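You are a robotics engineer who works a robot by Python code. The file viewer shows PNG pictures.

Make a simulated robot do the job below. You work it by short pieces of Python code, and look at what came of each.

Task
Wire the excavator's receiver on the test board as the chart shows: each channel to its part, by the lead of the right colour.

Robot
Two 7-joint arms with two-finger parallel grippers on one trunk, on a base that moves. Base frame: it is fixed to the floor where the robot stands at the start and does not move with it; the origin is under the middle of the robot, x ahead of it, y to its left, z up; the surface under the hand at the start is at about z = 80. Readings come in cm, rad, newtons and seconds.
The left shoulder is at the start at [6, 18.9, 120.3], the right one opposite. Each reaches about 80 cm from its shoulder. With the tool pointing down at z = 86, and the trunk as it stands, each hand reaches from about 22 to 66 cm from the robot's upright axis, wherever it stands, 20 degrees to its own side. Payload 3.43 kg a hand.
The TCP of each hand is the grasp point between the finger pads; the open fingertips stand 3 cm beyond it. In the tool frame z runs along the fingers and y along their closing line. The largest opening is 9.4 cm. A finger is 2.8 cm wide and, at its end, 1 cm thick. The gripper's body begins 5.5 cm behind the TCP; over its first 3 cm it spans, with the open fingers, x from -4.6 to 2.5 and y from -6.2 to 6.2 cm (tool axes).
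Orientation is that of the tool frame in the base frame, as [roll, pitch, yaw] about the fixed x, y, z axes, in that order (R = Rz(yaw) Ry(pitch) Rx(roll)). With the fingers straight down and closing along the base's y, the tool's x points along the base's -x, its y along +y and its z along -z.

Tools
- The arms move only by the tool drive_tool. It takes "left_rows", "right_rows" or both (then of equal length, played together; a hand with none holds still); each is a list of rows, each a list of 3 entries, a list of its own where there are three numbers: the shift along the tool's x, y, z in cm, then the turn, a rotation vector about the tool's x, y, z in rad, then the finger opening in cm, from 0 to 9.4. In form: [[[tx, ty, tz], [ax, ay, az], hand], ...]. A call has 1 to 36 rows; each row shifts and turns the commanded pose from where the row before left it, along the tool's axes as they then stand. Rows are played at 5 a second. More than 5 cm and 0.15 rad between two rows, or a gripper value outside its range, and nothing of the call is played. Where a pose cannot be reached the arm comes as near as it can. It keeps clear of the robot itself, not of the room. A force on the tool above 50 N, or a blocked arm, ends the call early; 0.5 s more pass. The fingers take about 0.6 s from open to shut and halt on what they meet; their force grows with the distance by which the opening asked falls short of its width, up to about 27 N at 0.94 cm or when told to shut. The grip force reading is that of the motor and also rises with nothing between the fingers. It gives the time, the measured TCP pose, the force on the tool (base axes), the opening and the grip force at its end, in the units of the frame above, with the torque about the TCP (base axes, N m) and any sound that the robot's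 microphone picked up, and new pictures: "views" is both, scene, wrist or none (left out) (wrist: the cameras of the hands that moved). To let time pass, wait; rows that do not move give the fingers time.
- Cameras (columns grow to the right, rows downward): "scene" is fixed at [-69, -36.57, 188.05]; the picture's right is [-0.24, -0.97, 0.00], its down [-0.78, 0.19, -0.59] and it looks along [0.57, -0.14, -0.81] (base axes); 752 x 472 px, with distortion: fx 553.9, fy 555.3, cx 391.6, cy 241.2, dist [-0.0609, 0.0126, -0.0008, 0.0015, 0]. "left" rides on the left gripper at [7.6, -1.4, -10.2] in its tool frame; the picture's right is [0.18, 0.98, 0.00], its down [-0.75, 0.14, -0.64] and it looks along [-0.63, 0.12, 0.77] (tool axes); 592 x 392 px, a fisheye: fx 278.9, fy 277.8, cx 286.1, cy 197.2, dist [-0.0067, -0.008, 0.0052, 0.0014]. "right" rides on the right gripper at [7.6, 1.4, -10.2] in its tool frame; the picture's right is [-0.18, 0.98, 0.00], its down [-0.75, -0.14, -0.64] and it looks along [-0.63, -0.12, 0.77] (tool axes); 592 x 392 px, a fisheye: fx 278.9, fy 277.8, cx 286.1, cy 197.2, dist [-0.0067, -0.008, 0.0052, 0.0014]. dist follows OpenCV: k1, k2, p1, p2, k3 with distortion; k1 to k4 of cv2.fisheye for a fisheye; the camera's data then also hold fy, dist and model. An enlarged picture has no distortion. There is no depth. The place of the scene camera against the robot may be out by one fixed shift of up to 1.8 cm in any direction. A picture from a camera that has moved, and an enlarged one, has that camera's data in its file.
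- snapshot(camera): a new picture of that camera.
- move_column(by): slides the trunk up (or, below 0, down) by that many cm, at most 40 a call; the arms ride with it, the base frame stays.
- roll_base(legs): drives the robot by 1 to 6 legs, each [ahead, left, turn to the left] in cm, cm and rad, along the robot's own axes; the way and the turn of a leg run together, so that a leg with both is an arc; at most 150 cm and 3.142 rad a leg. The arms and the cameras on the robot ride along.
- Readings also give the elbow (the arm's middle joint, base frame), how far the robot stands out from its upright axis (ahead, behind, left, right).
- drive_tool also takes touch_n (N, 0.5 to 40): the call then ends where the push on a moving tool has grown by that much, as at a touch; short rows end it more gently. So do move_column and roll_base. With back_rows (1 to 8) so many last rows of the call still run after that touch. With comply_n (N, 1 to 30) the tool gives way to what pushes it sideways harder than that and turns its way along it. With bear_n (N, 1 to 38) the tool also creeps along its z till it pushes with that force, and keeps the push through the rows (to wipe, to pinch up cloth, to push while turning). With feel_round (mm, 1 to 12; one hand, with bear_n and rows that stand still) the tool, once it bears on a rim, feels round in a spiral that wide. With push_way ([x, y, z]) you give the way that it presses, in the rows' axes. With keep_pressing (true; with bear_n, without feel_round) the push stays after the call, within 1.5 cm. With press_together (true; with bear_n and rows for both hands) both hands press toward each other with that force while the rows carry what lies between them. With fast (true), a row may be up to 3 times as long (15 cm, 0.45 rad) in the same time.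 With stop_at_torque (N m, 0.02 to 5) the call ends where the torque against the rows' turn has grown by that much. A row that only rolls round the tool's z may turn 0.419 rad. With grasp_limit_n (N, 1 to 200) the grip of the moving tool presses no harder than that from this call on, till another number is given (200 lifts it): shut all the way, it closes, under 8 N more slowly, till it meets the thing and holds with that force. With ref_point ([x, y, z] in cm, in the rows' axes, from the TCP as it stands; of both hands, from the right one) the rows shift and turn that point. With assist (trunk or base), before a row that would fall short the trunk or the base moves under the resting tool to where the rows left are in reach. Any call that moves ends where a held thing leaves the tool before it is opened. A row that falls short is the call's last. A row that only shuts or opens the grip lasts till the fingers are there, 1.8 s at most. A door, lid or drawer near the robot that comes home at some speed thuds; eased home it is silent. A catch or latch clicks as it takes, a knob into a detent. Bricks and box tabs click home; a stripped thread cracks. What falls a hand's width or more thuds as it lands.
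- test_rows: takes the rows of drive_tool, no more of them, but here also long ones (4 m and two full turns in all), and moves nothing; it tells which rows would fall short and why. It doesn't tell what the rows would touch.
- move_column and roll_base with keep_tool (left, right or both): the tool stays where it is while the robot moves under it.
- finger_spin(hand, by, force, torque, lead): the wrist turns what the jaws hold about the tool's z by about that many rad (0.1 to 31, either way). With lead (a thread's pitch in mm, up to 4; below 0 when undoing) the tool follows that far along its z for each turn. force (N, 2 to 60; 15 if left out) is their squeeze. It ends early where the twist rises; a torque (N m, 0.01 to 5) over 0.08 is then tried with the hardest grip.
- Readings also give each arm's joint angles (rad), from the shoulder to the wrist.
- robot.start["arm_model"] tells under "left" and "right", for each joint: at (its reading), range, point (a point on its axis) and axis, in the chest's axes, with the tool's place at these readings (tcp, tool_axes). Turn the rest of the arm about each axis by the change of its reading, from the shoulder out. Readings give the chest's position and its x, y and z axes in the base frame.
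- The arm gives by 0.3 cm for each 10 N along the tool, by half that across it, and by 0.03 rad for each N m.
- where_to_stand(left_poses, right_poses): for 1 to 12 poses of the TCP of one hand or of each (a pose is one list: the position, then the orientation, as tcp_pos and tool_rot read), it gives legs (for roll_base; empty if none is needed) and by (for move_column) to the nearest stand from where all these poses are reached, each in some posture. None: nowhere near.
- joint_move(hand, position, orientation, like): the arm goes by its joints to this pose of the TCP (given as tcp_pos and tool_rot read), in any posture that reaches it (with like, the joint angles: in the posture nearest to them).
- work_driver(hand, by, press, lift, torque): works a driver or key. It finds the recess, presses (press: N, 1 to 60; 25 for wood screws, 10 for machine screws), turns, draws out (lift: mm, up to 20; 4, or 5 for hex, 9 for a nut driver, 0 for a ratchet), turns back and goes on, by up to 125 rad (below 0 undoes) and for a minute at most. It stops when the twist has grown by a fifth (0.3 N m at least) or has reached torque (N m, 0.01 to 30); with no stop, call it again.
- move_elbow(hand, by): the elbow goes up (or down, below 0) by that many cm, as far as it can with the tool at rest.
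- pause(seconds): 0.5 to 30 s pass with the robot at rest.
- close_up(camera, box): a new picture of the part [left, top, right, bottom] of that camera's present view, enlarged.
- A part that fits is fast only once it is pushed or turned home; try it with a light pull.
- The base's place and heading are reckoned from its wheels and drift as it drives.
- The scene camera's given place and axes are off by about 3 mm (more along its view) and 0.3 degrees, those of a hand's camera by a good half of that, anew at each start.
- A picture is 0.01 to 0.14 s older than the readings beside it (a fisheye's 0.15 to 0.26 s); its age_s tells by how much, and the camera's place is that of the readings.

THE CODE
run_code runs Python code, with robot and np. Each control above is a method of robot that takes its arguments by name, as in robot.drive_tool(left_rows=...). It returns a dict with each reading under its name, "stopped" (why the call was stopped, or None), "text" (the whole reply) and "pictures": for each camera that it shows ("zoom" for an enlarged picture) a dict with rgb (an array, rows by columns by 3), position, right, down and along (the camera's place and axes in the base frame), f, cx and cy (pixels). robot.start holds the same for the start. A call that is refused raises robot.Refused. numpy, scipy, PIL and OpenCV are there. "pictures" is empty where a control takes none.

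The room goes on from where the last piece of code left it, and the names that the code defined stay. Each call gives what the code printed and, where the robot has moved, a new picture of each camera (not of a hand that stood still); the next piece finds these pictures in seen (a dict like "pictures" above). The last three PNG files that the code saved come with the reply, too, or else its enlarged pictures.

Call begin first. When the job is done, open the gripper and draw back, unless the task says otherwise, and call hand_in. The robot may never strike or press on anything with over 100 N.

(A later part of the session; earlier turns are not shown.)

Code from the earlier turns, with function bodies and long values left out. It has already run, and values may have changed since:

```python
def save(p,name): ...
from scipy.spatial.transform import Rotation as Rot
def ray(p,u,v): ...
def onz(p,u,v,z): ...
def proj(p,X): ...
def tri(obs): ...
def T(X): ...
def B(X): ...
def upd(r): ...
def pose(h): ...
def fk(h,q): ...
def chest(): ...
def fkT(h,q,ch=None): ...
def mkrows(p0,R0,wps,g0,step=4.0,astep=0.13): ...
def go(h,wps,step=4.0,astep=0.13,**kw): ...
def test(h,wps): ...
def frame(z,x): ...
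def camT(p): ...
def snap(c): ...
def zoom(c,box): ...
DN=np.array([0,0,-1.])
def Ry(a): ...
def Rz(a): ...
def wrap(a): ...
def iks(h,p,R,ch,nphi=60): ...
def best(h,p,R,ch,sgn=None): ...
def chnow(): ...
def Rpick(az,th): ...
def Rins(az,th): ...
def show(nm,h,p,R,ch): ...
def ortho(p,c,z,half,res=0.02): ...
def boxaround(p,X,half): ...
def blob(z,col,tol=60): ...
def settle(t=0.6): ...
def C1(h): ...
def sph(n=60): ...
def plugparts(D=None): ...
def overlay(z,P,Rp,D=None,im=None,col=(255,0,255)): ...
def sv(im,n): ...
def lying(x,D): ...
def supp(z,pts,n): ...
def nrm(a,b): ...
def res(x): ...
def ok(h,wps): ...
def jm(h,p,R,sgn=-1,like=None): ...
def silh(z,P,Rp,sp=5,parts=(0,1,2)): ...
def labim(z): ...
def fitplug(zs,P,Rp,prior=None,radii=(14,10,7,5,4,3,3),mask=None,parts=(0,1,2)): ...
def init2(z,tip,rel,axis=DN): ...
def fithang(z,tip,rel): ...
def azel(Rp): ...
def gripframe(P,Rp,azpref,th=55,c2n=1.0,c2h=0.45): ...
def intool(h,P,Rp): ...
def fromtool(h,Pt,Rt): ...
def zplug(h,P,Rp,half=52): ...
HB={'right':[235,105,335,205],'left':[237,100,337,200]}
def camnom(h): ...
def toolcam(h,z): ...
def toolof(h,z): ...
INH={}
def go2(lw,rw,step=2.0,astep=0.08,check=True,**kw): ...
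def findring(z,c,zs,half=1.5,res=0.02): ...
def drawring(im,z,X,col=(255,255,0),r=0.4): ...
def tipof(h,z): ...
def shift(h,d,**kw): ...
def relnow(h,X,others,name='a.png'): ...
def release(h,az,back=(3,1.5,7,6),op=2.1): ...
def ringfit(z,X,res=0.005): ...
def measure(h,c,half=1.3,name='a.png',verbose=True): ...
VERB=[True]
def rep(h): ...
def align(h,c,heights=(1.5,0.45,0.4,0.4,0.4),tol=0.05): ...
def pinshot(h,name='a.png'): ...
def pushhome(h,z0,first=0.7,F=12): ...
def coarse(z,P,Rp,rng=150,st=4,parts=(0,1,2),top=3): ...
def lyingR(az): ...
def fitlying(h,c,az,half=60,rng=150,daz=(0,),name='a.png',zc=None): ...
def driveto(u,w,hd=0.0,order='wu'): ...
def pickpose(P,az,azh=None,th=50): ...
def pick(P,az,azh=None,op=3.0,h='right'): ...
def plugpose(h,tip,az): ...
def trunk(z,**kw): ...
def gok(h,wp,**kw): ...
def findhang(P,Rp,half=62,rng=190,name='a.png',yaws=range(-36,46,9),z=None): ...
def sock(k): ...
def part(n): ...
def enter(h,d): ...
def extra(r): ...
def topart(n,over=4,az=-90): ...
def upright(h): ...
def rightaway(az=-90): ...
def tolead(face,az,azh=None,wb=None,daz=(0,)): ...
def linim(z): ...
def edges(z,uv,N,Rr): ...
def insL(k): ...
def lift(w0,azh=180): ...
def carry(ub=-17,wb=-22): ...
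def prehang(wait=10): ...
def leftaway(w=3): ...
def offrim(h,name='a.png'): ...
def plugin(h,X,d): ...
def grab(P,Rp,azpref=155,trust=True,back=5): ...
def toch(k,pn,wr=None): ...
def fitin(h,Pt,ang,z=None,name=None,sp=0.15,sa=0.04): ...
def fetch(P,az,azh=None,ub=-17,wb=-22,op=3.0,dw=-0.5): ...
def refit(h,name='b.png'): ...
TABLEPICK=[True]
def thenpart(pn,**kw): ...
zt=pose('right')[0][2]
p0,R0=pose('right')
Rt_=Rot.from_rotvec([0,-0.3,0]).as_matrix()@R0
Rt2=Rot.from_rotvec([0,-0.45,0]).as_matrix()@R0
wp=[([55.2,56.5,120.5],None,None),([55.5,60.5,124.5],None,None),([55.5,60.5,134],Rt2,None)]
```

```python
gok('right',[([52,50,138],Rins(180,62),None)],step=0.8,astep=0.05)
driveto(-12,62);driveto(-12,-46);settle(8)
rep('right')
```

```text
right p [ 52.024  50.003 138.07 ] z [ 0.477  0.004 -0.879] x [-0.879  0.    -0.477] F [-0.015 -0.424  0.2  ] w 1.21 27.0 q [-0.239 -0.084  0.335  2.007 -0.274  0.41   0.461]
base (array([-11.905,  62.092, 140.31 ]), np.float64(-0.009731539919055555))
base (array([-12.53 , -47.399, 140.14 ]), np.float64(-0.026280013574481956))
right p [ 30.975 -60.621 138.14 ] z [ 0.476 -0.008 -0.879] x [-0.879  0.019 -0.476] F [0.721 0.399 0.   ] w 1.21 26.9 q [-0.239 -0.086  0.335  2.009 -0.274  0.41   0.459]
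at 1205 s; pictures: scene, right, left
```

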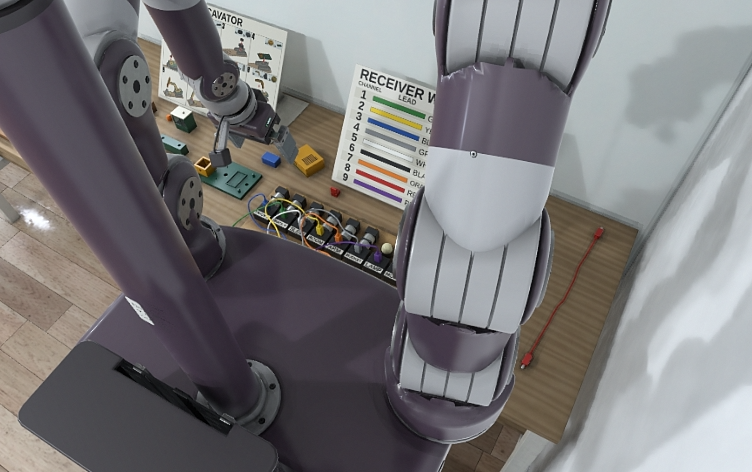

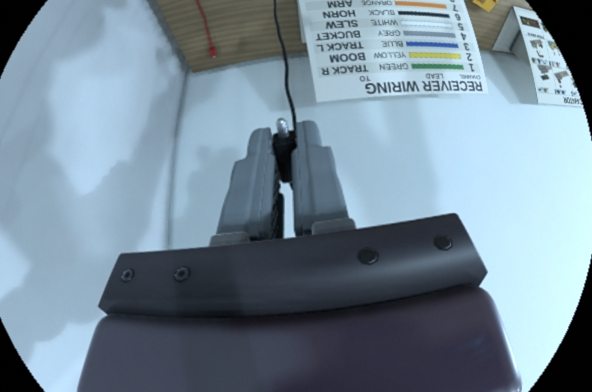

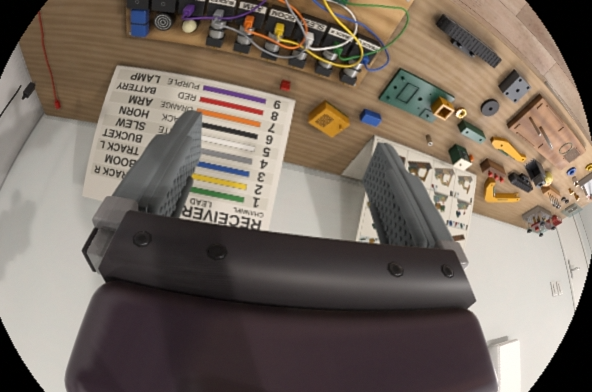

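```python
driveto(2.5,-48)
gok('right',[([55,-66,128],Rins(180,66),None)],step=0.8,astep=0.05);settle(12)
gok('right',[([55,-66,121.5],None,None),([50,-66,114],Rins(180,75),None),([43,-66,104],Rins(180,85),None)],step=0.8,astep=0.05)
trunk(130,keep_tool='right')
gok('right',[([33,-66,93],Rins(180,90),None),([27,-66,87],None,None),([25.5,-66,84.5],None,None)],step=0.7,astep=0.05,touch_n=3)
r=shift('right',[-0.2,0,-1.8],step=0.15,touch_n=2.5);settle(0.5)
```

```text
base (array([  1.956, -47.933, 140.36 ]), np.float64(-0.0015243394797432672))
right p [ 55.208 -66.286 127.95 ] z [ 0.411  0.003 -0.912] x [-0.912  0.002 -0.41 ] F [ 0.429  0.127 -0.3  ] w 1.21 27.6 q [-0.019  0.344  0.365  1.726 -0.017  0.283  0.035]
right p [ 42.779 -65.816 103.97 ] z [ 0.082 -0.004 -0.997] x [-0.997 -0.003 -0.082] F [-0.366 -0.341 -0.3  ] w 1.21 26.4 q [-0.033  0.705  0.735  1.59  -0.204  0.028  0.234]
right p [ 25.406 -65.91   84.62 ] z [ 0.002 -0.006 -1.   ] x [-1.     0.    -0.002] F [-0.127  0.429  0.2  ] w 1.21 27.1 q [-0.066  0.829  1.194  1.511  0.012 -0.398  0.052]
   >> stopped in row 12 (right hand): the force on the tool changed by as much as was asked; the | 
right p [ 25.286 -65.885  83.16 ] z [ 0.002 -0.006 -1.   ] x [-1.     0.    -0.002] F [ 0.268 -0.434  0.4  ] w 1.21 26.8 q [-0.061  0.89   1.194  1.461  0.012 -0.405  0.047]
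at 1256 s; pictures: scene, right, left
```

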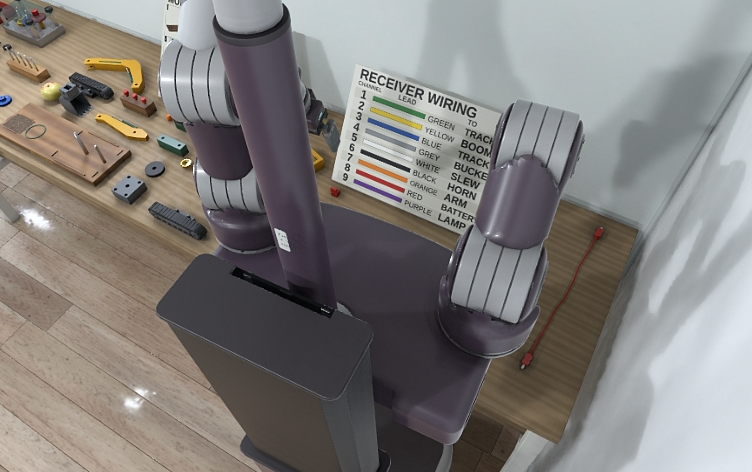

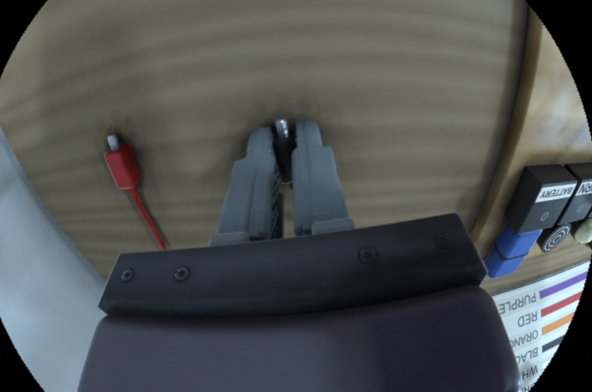

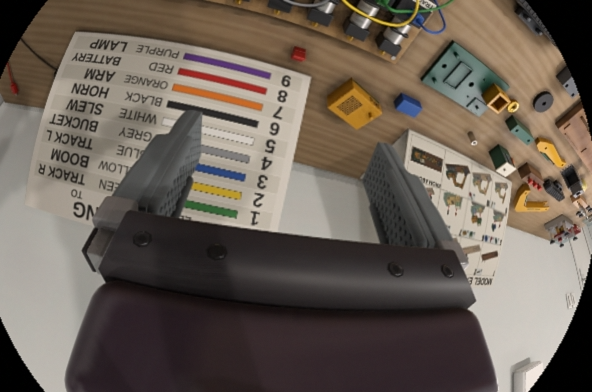

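```python
go('right',[(None,None,1.8),(None,None,None),(None,None,4.5)]);settle(0.5)
shift('right',[0,0,6],step=1.0);gok('right',[([32,-66,99],Rpick(180,5),None)]);settle(0.5)
save(snap('right'),'b.png')
P,az,z=tolead([23.9,-66],180,180,wb=-48,daz=(-6,0,6))
```

```text
right p [ 25.304 -65.786  83.12 ] z [-0.    -0.004 -1.   ] x [-1.  0.  0.] F [-0.288 -0.131 -0.3  ] w 4.49 0.0 q [-0.063  0.892  1.192  1.459  0.014 -0.4    0.049]
right p [ 25.216 -65.868  89.03 ] z [ 0.002 -0.004 -1.   ] x [-1.     0.    -0.002] F [ 0.068 -0.073 -0.1  ] w 4.49 0.1 q [-0.066  0.642  1.189  1.691  0.014 -0.379  0.052]
right p [ 32.094 -66.044  99.03 ] z [-0.087  0.001 -0.996] x [-0.996  0.003  0.087] F [ 0.57   0.122 -1.   ] w 4.49 0.1 q [-0.033  0.609  0.557  2.079 -0.194 -0.016  0.229]
base (array([  6.072, -47.978, 130.7  ]), np.float64(-0.0012416518942844578))
right p [ 27.377 -65.781  91.2  ] z [-0.768  0.001 -0.641] x [-0.641  0.     0.768] F [-0.302 -0.555  0.4  ] w 4.49 0.0 q [-0.037  1.534 -0.115  1.873  0.04   0.721 -0.007]
lying [ 23.978 -65.531  81.02 ] az 164.8 score 0.23 [0.139 0.226 0.139 0.091 0.1   0.07 ]
at 1265 s; pictures: scene, right, left, b.png, a.png
```

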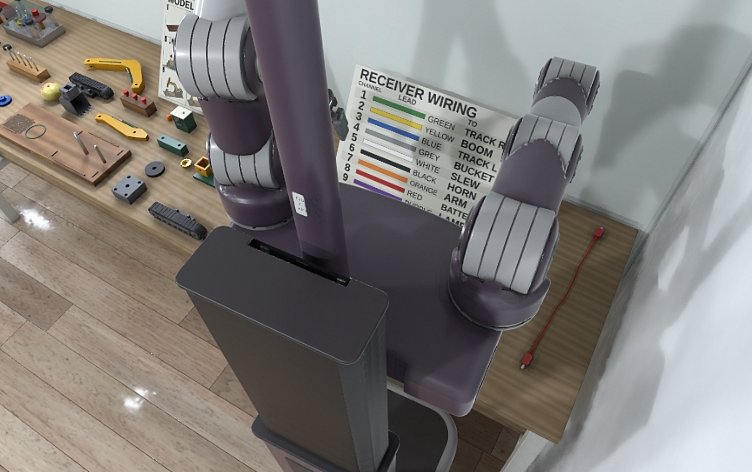

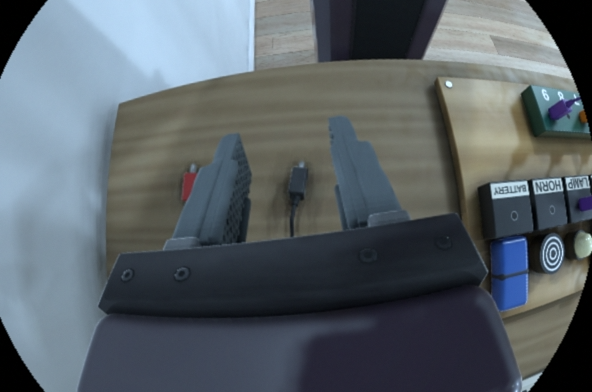

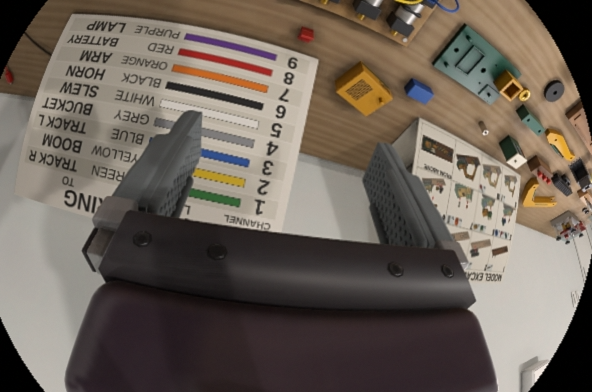

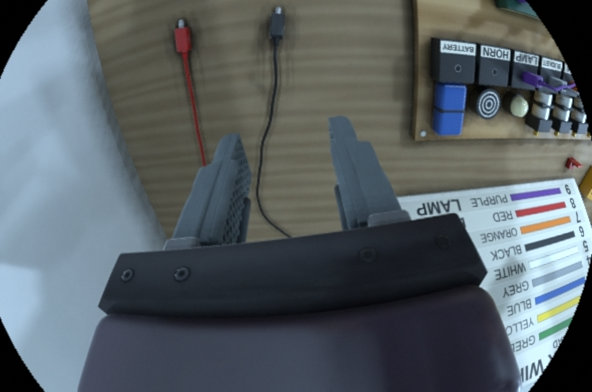

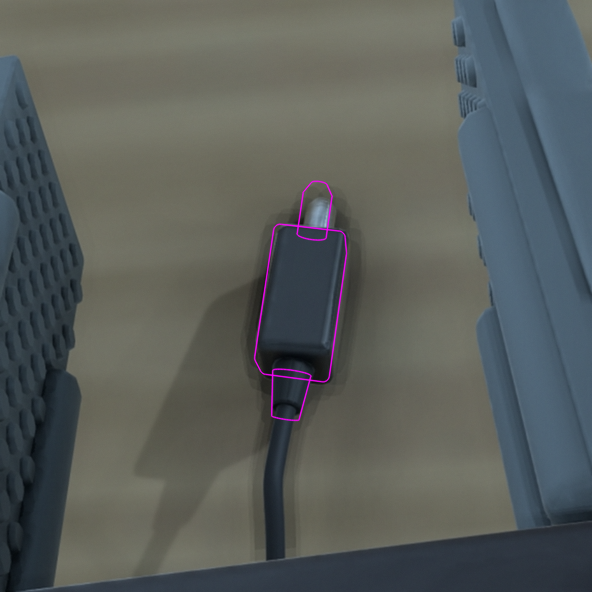

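```python
out=[]
for pit in(10,20,30):
  for rl in(-10,0,10):
    a=lyingR(168)[:,2]*np.cos(np.radians(pit))+DN*np.sin(np.radians(pit));Rp=frame(a,[0,0,1])@Rz(np.radians(rl))
    P0,s=coarse(z,np.array([24,-65.5,81.3]),Rp,60,top=1)[0];out.append(fitplug(z,P0,Rp,prior=lambda P,R:np.array([(P[2]-81.3)/0.4])))
Pk,Rk,sc,_=max(out,key=lambda o:o[2]);print(Pk,Rk,sc,np.array([o[2] for o in out]));sv(overlay(z,Pk,Rk),'a.png')
```

```text
[ 24.126 -65.562  80.882] [[-0.349  0.262 -0.9  ]
 [ 0.195  0.959  0.203]
 [ 0.916 -0.105 -0.386]] 0.26248363 [0.261 0.238 0.261 0.261 0.262 0.26  0.238 0.261 0.261]
at 1265 s; pictures: a.png
```

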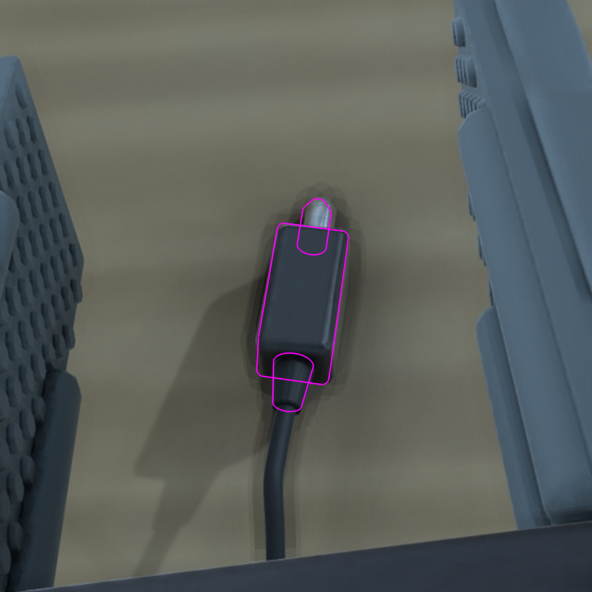

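```python
def toolfor(Pk,Rk,Pt=np.array([1.08,0.14,3.72])):
    a=Rk[:,2];az=np.degrees(np.arctan2(a[1],a[0]));pit=np.degrees(np.arcsin(-a[2]));R=Rpick(az,50-pit);return Pk-R@Pt,R,az,pit
p,R,az,pit=toolfor(Pk,Rk);print(p,az,pit,'lowest corner',(p+R@[-1.4,0,3])[2])
gok('right',[(p+[0,0,6],R,3.6),(p+[0,0,2.0],R,3.6)],step=1.0,touch_n=3);settle()
z=zplug('right',Pk,Rk);out=[]
for P0,s in coarse(z,Pk,Rk,60,top=2):
    for a in(-0.1,0,0.1):
        for dz in(0,0.3): out.append(fitplug(z,P0-z['along']*dz,Rk@Rz(a),prior=lambda P,R:np.array([(P[2]-81.0)/0.3])))
Pk,Rk,sc,_=max(out,key=lambda o:o[2]);print(Pk,Rk,sc,np.array([o[2] for o in out]));sv(overlay(z,Pk,Rk),'a.png')
p2,R2,az,pit=toolfor(Pk,Rk);print(p2-toolof('right',z)[0],az,pit)
```

```text
[ 26.694 -66.287  83.694] 167.2541390172715 22.730114052716527 lowest corner 80.38614199678493
right p [ 26.639 -66.236  85.65 ] z [-0.449  0.102 -0.887] x [-0.866  0.192  0.461] F [-0.736 -0.823  0.   ] w 3.58 0.0 q [ 0.061  1.431  0.188  1.918  0.768  0.108 -0.628]
[ 23.98  -65.542  80.965] [[-0.396  0.241 -0.886]
 [ 0.131  0.97   0.205]
 [ 0.909 -0.034 -0.416]] 0.28033412 [0.28  0.28  0.28  0.28  0.267 0.267 0.252 0.223 0.245 0.226 0.25  0.218]
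[-0.194 -0.047 -1.879] 166.96901125157316 24.55767015326496
at 1269 s; pictures: scene, right, a.png
```

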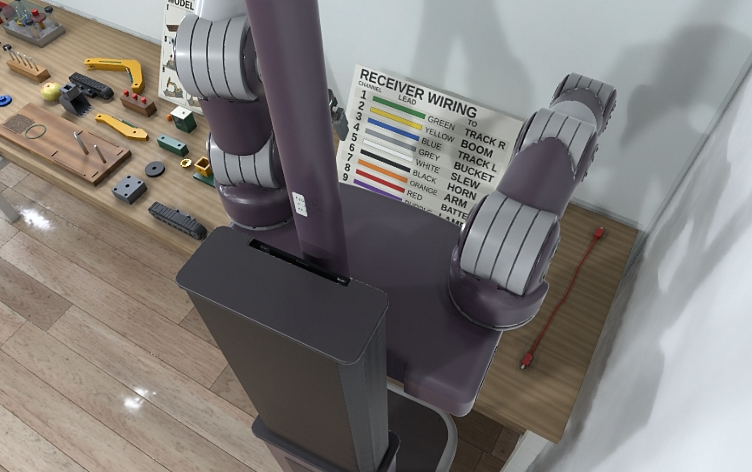

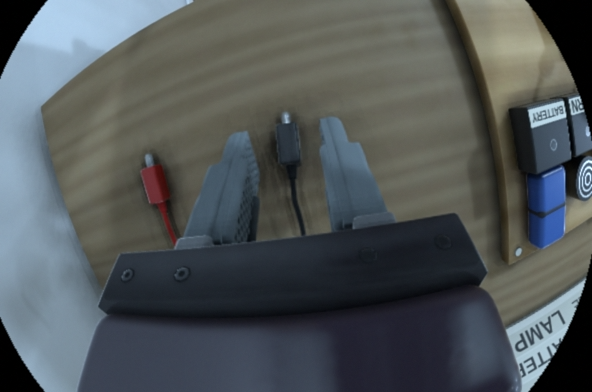

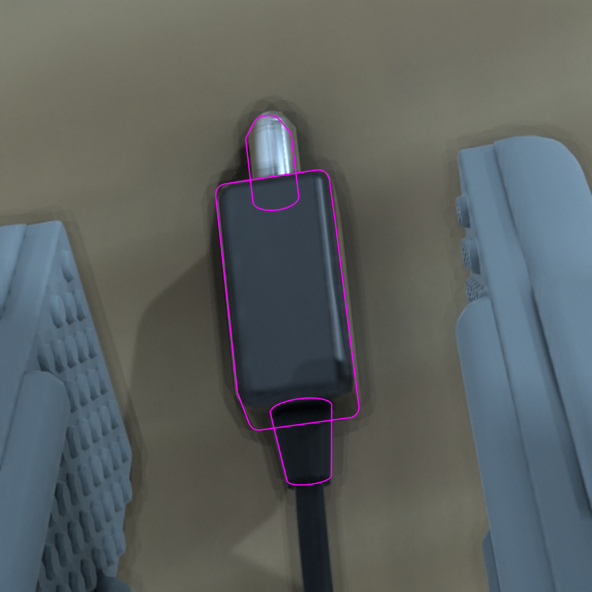

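```python
r=shift('right',[-0.19,-0.05,-1.9],step=0.3,touch_n=2.5);settle(0.5)
go('right',[(None,None,1.9),(None,None,None),(None,None,0.0)]);settle(0.5)
shift('right',[1,0,6],step=1.0);settle(0.5)
TABLEPICK[0]=False
fitin('right',[1.08,0.14,3.72],51.5,name='b.png',sa=0.06);save(zoom('right',HB['right']),'a.png')
```

```text
right p [ 26.463 -66.428  83.88 ] z [-0.45   0.104 -0.887] x [-0.867  0.189  0.462] F [-0.56   0.161 -0.1  ] w 3.58 0.0 q [ 0.068  1.496  0.175  1.866  0.747  0.106 -0.613]
right p [ 26.289 -66.344  83.77 ] z [-0.451  0.1   -0.887] x [-0.866  0.194  0.462] F [-0.575 -0.263  0.8  ] w 1.22 27.3 q [ 0.061  1.494  0.18   1.866  0.756  0.105 -0.613]
right p [ 27.406 -66.369  89.73 ] z [-0.45   0.097 -0.888] x [-0.867  0.193  0.46 ] F [-0.278  0.151 -0.8  ] w 1.21 27.5 q [ 0.063  1.342  0.099  2.075  0.634  0.12  -0.492]
right in hand [1.016 0.147 3.669] angle 49.1 ay 0.004 score 0.30  finger corner 0.25 over the face
at 1276 s; pictures: scene, right, b.png, a.png
```

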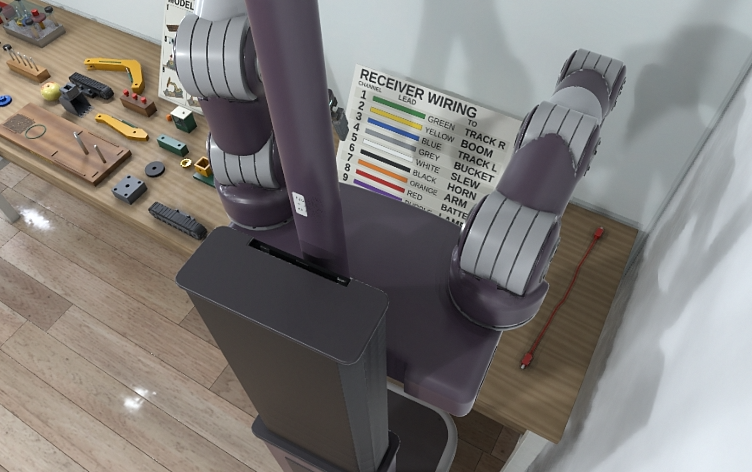

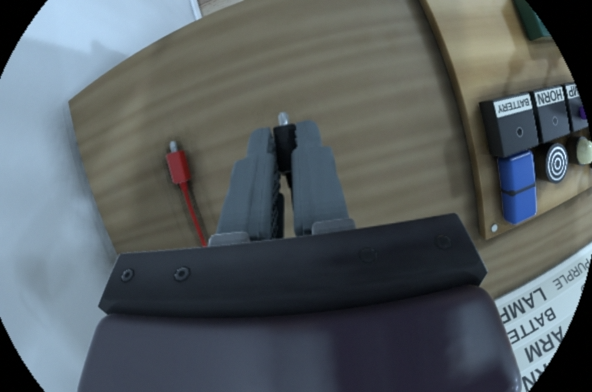

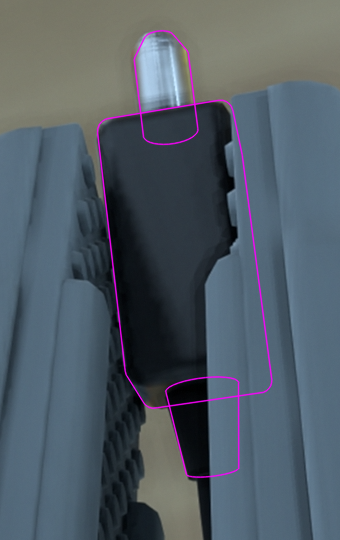

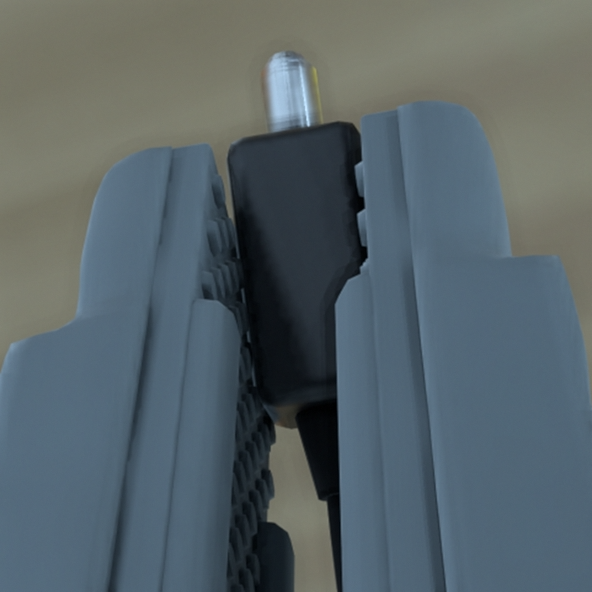

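```python
gok('right',[([34,-67,98],Rpick(180,25),None)],step=1.0,astep=0.06)
trunk(140.5);settle(0.5)
gok('right',[([42,-67,110],Rins(180,92),None)],step=1.0,astep=0.06);settle(1)
```

```text
right p [ 33.872 -67.012  98.02 ] z [-0.423 -0.    -0.906] x [-0.906  0.005  0.423] F [0.653 0.472 0.   ] w 1.21 27.2 q [ 0.003  1.145 -0.115  2.201 -0.005  0.347  0.003]
right p [ 41.834 -67.135 110.18 ] z [-0.029  0.001 -1.   ] x [-1.     0.004  0.029] F [0.322 1.121 0.3  ] w 1.21 27.1 q [ 0.007  0.958 -0.122  2.302  0.017  0.031 -0.021]
at 1284 s; pictures: scene, right, left
```

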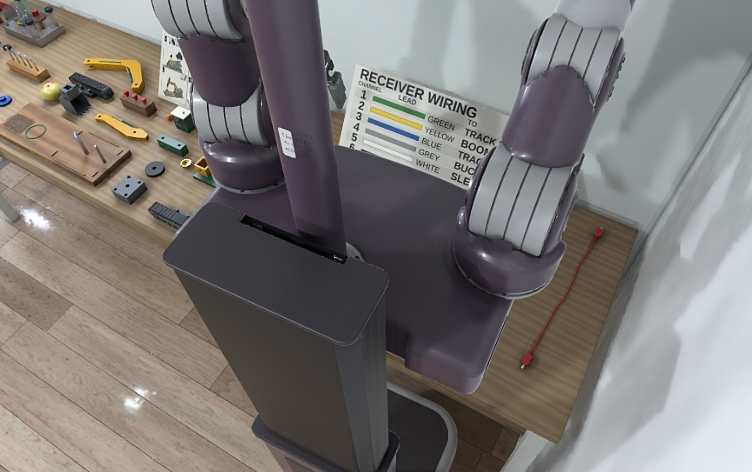

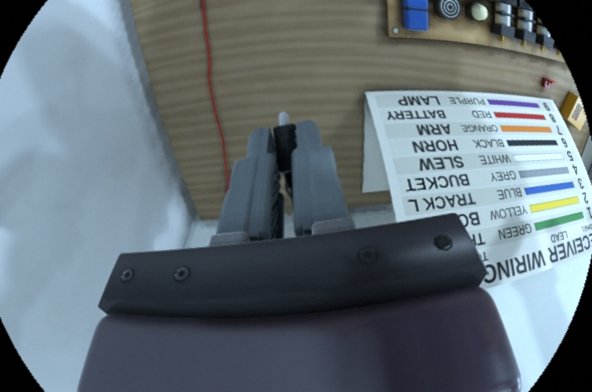

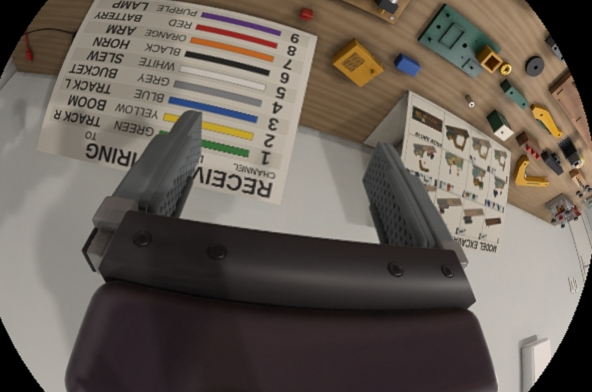

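```python
VERB[0]=False
gok('right',[([43,-67,115],Rins(180,92),None),([45,-67,126],Rins(180,80),None)],step=1.0,astep=0.06)
carry(-17,-35);P,Rp=prehang();print(P);P,Rp,z=findhang(P,Rp,half=60,rng=150)
VERB[0]=True
```

```text
base (array([-17.039, -34.69 , 140.47 ]), np.float64(-0.0017387036264620616))
[ 33.75  -45.766  95.961]
hang [ 34.882 -44.779  97.645] axis [ 0.052  0.018 -0.999] face az 144.6 score 0.23 [0.212 0.225 0.229 0.197 0.199 0.2   0.2   0.227 0.223 0.221 0.225 0.215 0.175]
at 1327 s; pictures: scene, right, left, a.png
```

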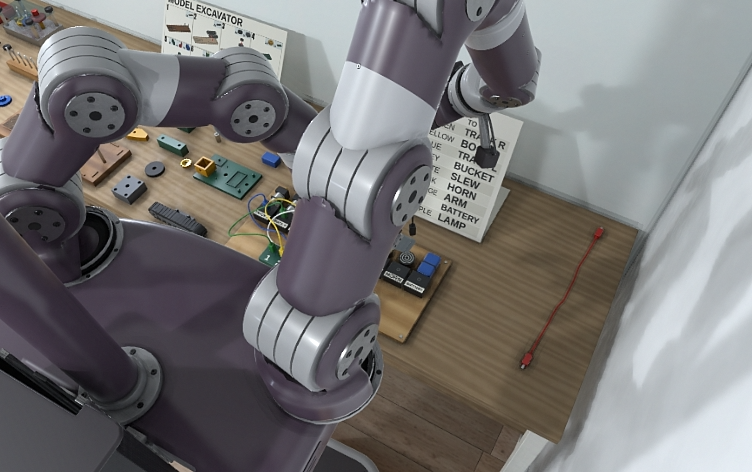

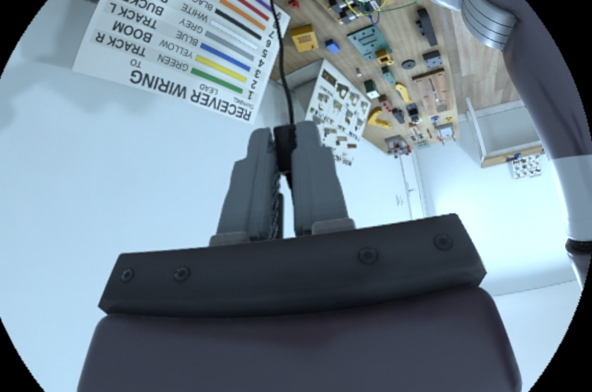

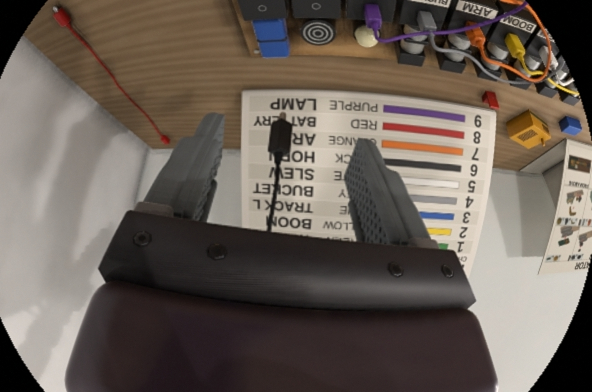

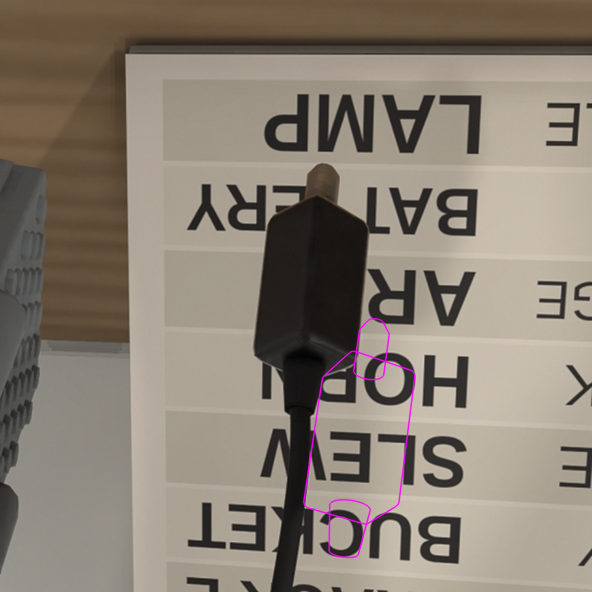

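```python
P,a=init2(z,(324,164),(299,412));print(P,a);out=[]
for yw in range(100,190,10):
    out.append(fitplug(z,P,frame(a,[np.cos(np.radians(yw)),np.sin(np.radians(yw)),0]),prior=lambda P,R:R[:2,2]/0.08,radii=(10,7,5,4,3,3)))
P,Rp,sc,_=max(out,key=lambda o:o[2]);print(P,azel(Rp),sc,np.array([o[2] for o in out]));sv(overlay(z,P,Rp),'a.png')
```

```text
[ 32.396 -45.298  96.146] [-0.005 -0.019 -1.   ]
[ 33.106 -45.494  95.742] axis [-0.027 -0.009 -1.   ] face az 127.9 0.38953143 [0.346 0.359 0.39  0.388 0.389 0.386 0.373 0.347 0.349]
at 1327 s; pictures: a.png
```

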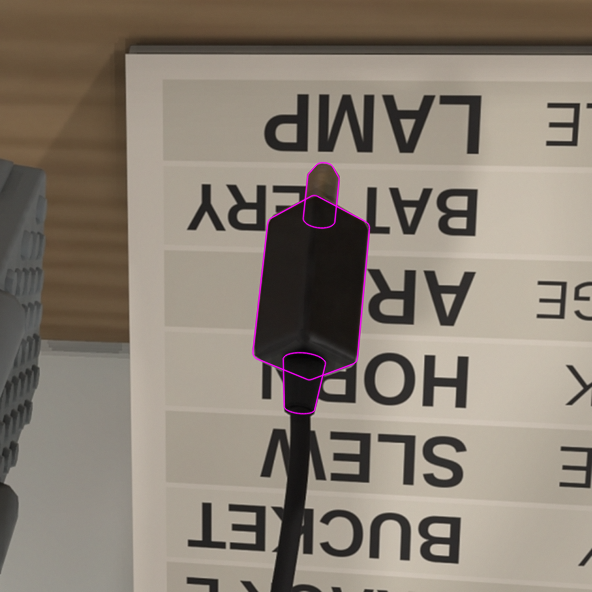

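```python
if grab(P,Rp): 
    res_=toch(6,'HORN',wr=-38);print(res_)
```

```text
between fingers axis [-0.005 -0.014 -1.   ] face az 125.1 score 0.29 correction [0.085 0.157 0.011]
left p [ 32.376 -44.191  99.47 ] z [ 0.332 -0.461 -0.823] x [-0.516  0.642 -0.567] F [0.224 0.346 0.4  ] w 1.2 27.4 q [-0.473  1.094  0.693  1.025 -0.88  -0.342  0.497]
left in hand [0.847 0.121 3.85 ] angle 55.7 ay 0.009 score 0.29  finger corner 0.39 over the face
  socket [ 22.585 -30.055  83.335] s 0.48 k 0.997 e 0.003 axis [ 0.001  0.003 -1.   ] d [ 2.876 -0.689 -3.202] 
left in hand [0.785 0.1   3.971] angle 55.8 ay -0.006 score 0.35  finger corner 0.46 over the face
  socket [ 22.513 -30.081  83.236] s 0.47 k 1.010 e 0.003 axis [-0.003 -0.004 -1.   ] d [-0.013  0.11  -1.403] 
  socket [ 22.717 -30.124  83.255] s 0.45 k 0.998 e 0.003 axis [-0.002 -0.004 -1.   ] d [ 0.018  0.021 -0.552] 
(array([ 22.717, -30.124,  83.255]), array([ 0.018,  0.021, -0.552]), np.True_)
at 1347 s; pictures: scene, right, left, c.png, a.png
```

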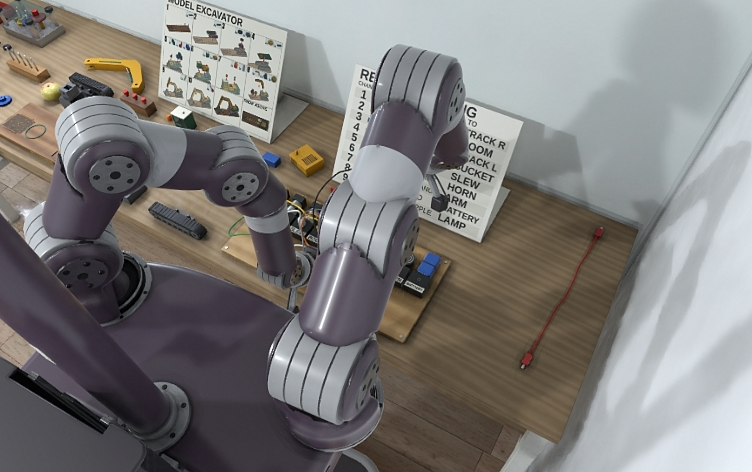

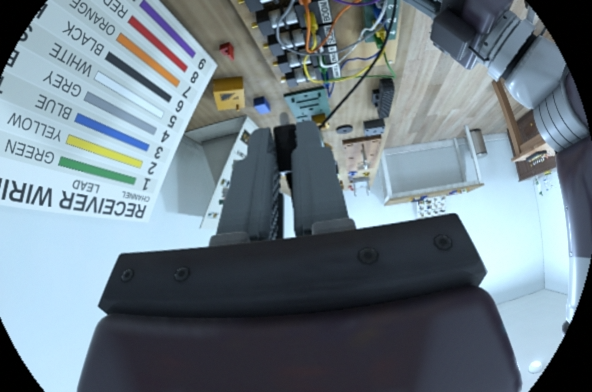

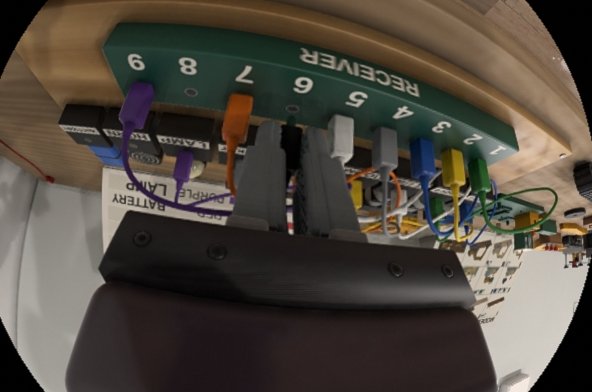

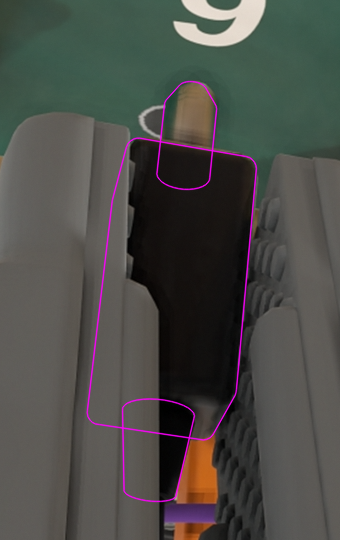

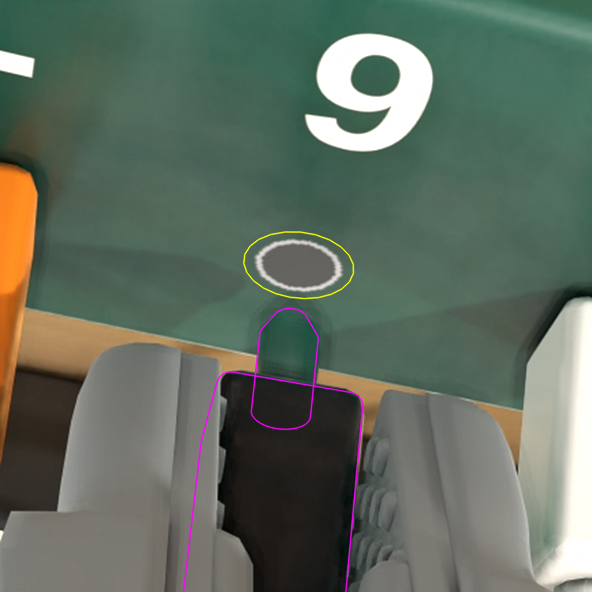

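```python
def refit(h,name='b.png'):
    Pt,Rt=INH[h]
    if h=='right' and TABLEPICK[0]:
        c=camnom(h)[0];t=np.radians(50);n=np.array([np.sin(t),0,-np.cos(t)]);k=(1.09+(np.array([-1.4,0,3])-c)@n)/((Pt-c)@n)
        fitin(h,c+(Pt-c)*k,50,name=name,sp=0.06,sa=0.025)
    else: fitin(h,Pt,55 if h=='left' else 50,name=name,sp=0.1,sa=0.03)
X,d,good=res_
if plugin('left',X,d): res_=thenpart('HORN');print(res_[2])
```

```text
>> stopped in row 7 (left hand): the force on the tool changed by as much as was asked; the c | 
depth -0.16 [-0.532 -1.043 -0.3  ]
  ring at [-0.022  0.01 ] s 0.40 side 0.01, as depth -0.01
   >> stopped in row 8 (left hand): the force on the tool changed by as much as was asked; the c | 
depth 0.31 [-1.546 -1.715 -2.8  ]
  ring at [ 1.298 -0.251] s 0.24 side 0.38, as depth 0.76
at 1353 s; pictures: scene, left, a.png
```

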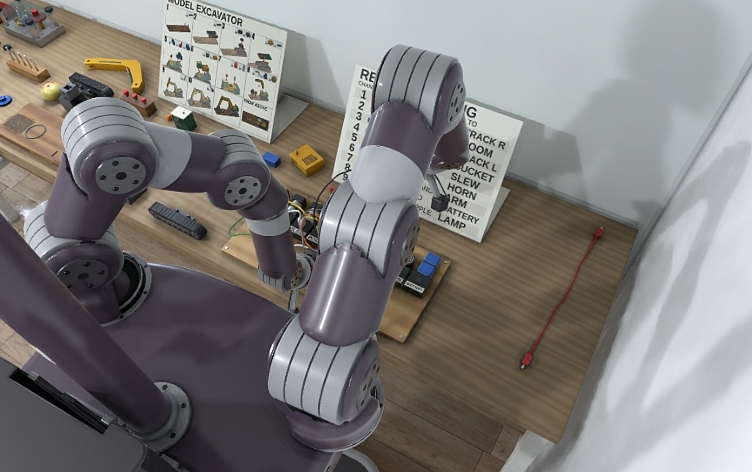

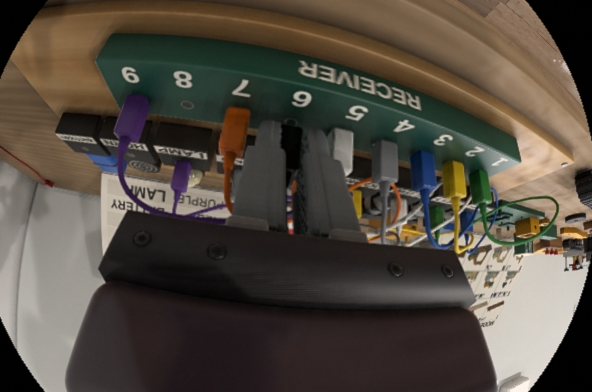

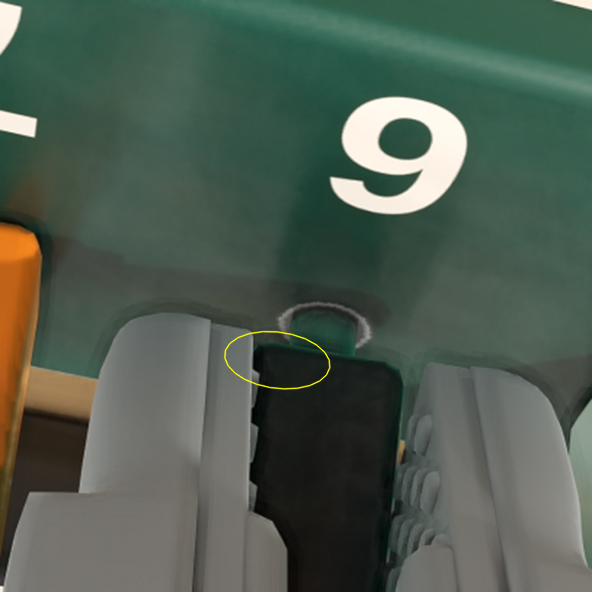

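```python
z0=pose('left')[0][2]+0.4
pushhome('left',z0,0.75)
if z0-pose('left')[0][2]>0.8: res_=thenpart('HORN');print(res_[2])
```

```text
>>  | heard: snap
  depth 0.87 F [-4.718 -1.392  7.   ]
  depth 0.84 F [-2.993 -0.603  9.5  ]
  depth 0.84 F [-3.494  1.254 13.   ]
right in hand [1.053 0.153 3.603] angle 47.8 ay 0.006 score 0.37  finger corner 0.21 over the face
  socket [ 31.266 -43.857  83.437] s 0.44 k 1.001 e 0.003 axis [ 0.002  0.    -1.   ] d [-0.543 -0.242 -3.487] 
  socket [ 31.384 -43.733  83.469] s 0.46 k 0.996 e 0.004 axis [ 0.002  0.001 -1.   ] d [-0.023  0.03  -1.433] 
  socket [ 31.24  -43.805  83.425] s 0.42 k 1.006 e 0.003 axis [ 0.001 -0.001 -1.   ] d [ 0.056 -0.024 -0.449] 
  socket [ 31.347 -43.723  83.308] s 0.45 k 1.016 e 0.003 axis [-0.    -0.001 -1.   ] d [-0.048  0.029 -0.476] 
  socket [ 31.273 -43.682  83.509] s 0.36 k 0.973 e 0.004 axis [ 0. -0. -1.] d [-0.012 -0.02  -0.361] 
True
at 1379 s; pictures: scene, right, left, b.png, c.png, a.png
```

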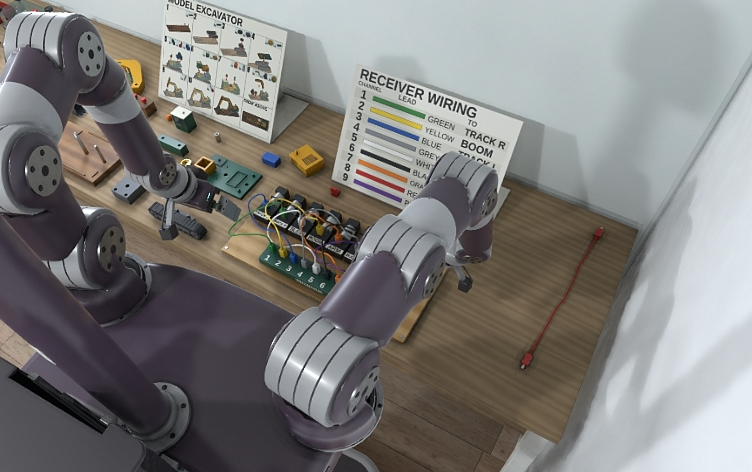

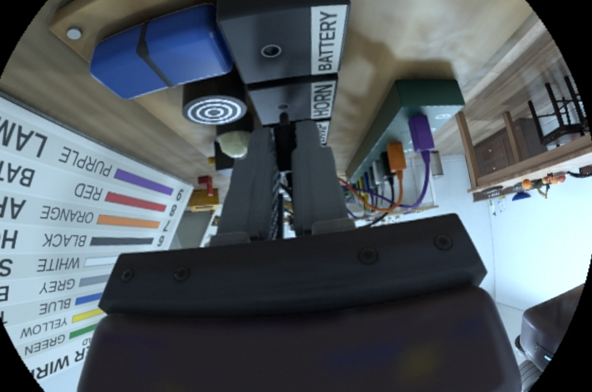

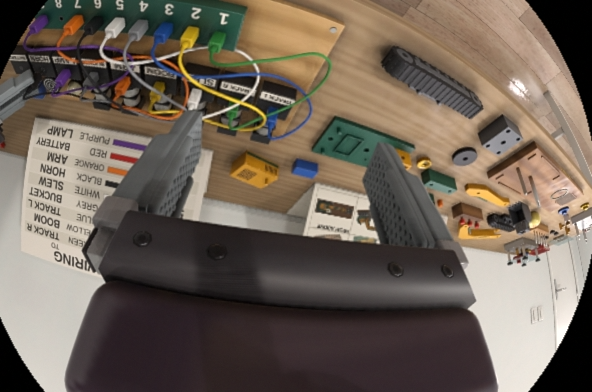

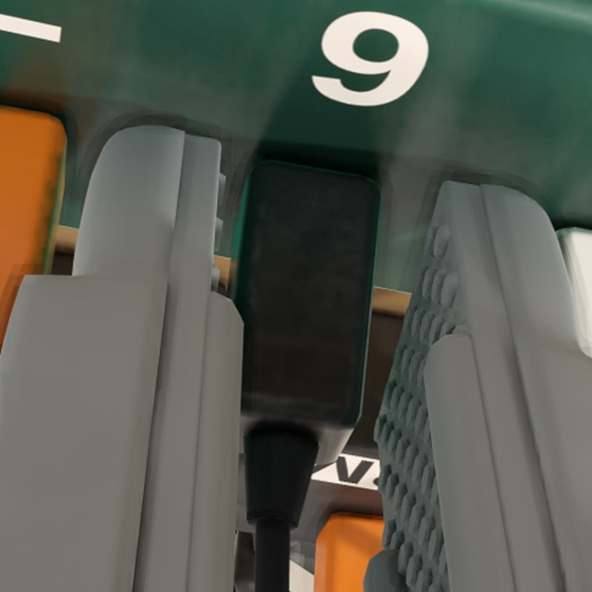

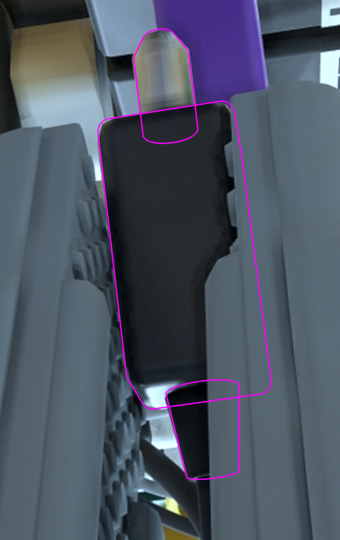

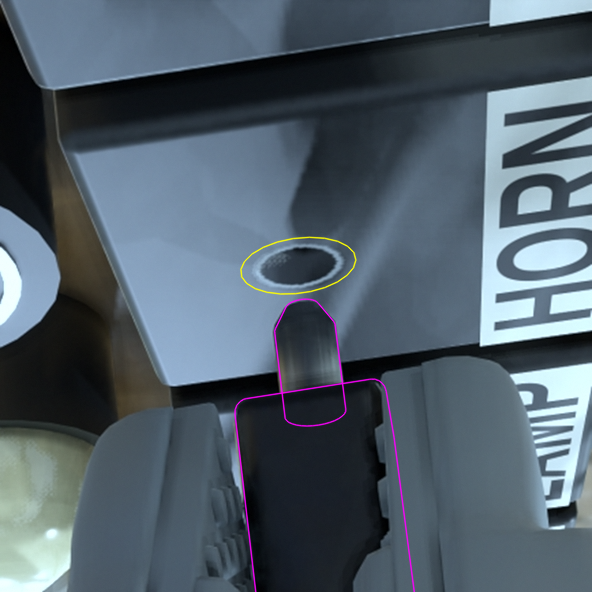

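```python
X,d,good=res_
done=plugin('right',X,d);print(done)
if done:
    rightaway();TABLEPICK[0]=True
    P,az,z=tolead([24.7,-75.5],175,178,daz=(-5,5))
```

```text
>> stopped in row 5 (right hand): the force on the tool changed by as much as was asked; the  | 
depth 0.14 [ 0.394 -0.863  0.2  ]
  ring at [0.009 0.078] s 0.33 side 0.00, as depth 0.04
   >> stopped in row 8 (right hand): the force on the tool changed by as much as was asked; the  | 
depth 0.49 [ 1.013 -1.38  -0.5  ]
  ring at [0.109 0.938] s 0.24 side 0.02, as depth 0.42
   >>  | heard: snap
  depth 0.72 F [-0.806 -4.854  7.   ]
  depth 1.00 F [ 0.707 -0.025  7.5  ]
  depth 1.01 F [-0.254 -1.194 11.1  ]
  depth 1.02 F [-0.966 -1.311 15.3  ]
True
base (array([  6.356, -49.587, 129.19 ]), np.float64(-0.0027280958199190903))
right p [ 28.209 -75.588  90.92 ] z [-0.77   0.029 -0.638] x [-0.638  0.019  0.77 ] F [-0.073 -0.068  0.7  ] w 4.5 0.1 q [ 0.234  1.323  0.14   1.759 -0.216  0.798  0.019]
lying [ 22.756 -75.465  81.307] az 171.0 score 0.40 [0.398 0.398 0.398 0.242]
at 1408 s; pictures: scene, right, left, c.png, b.png, a.png
```

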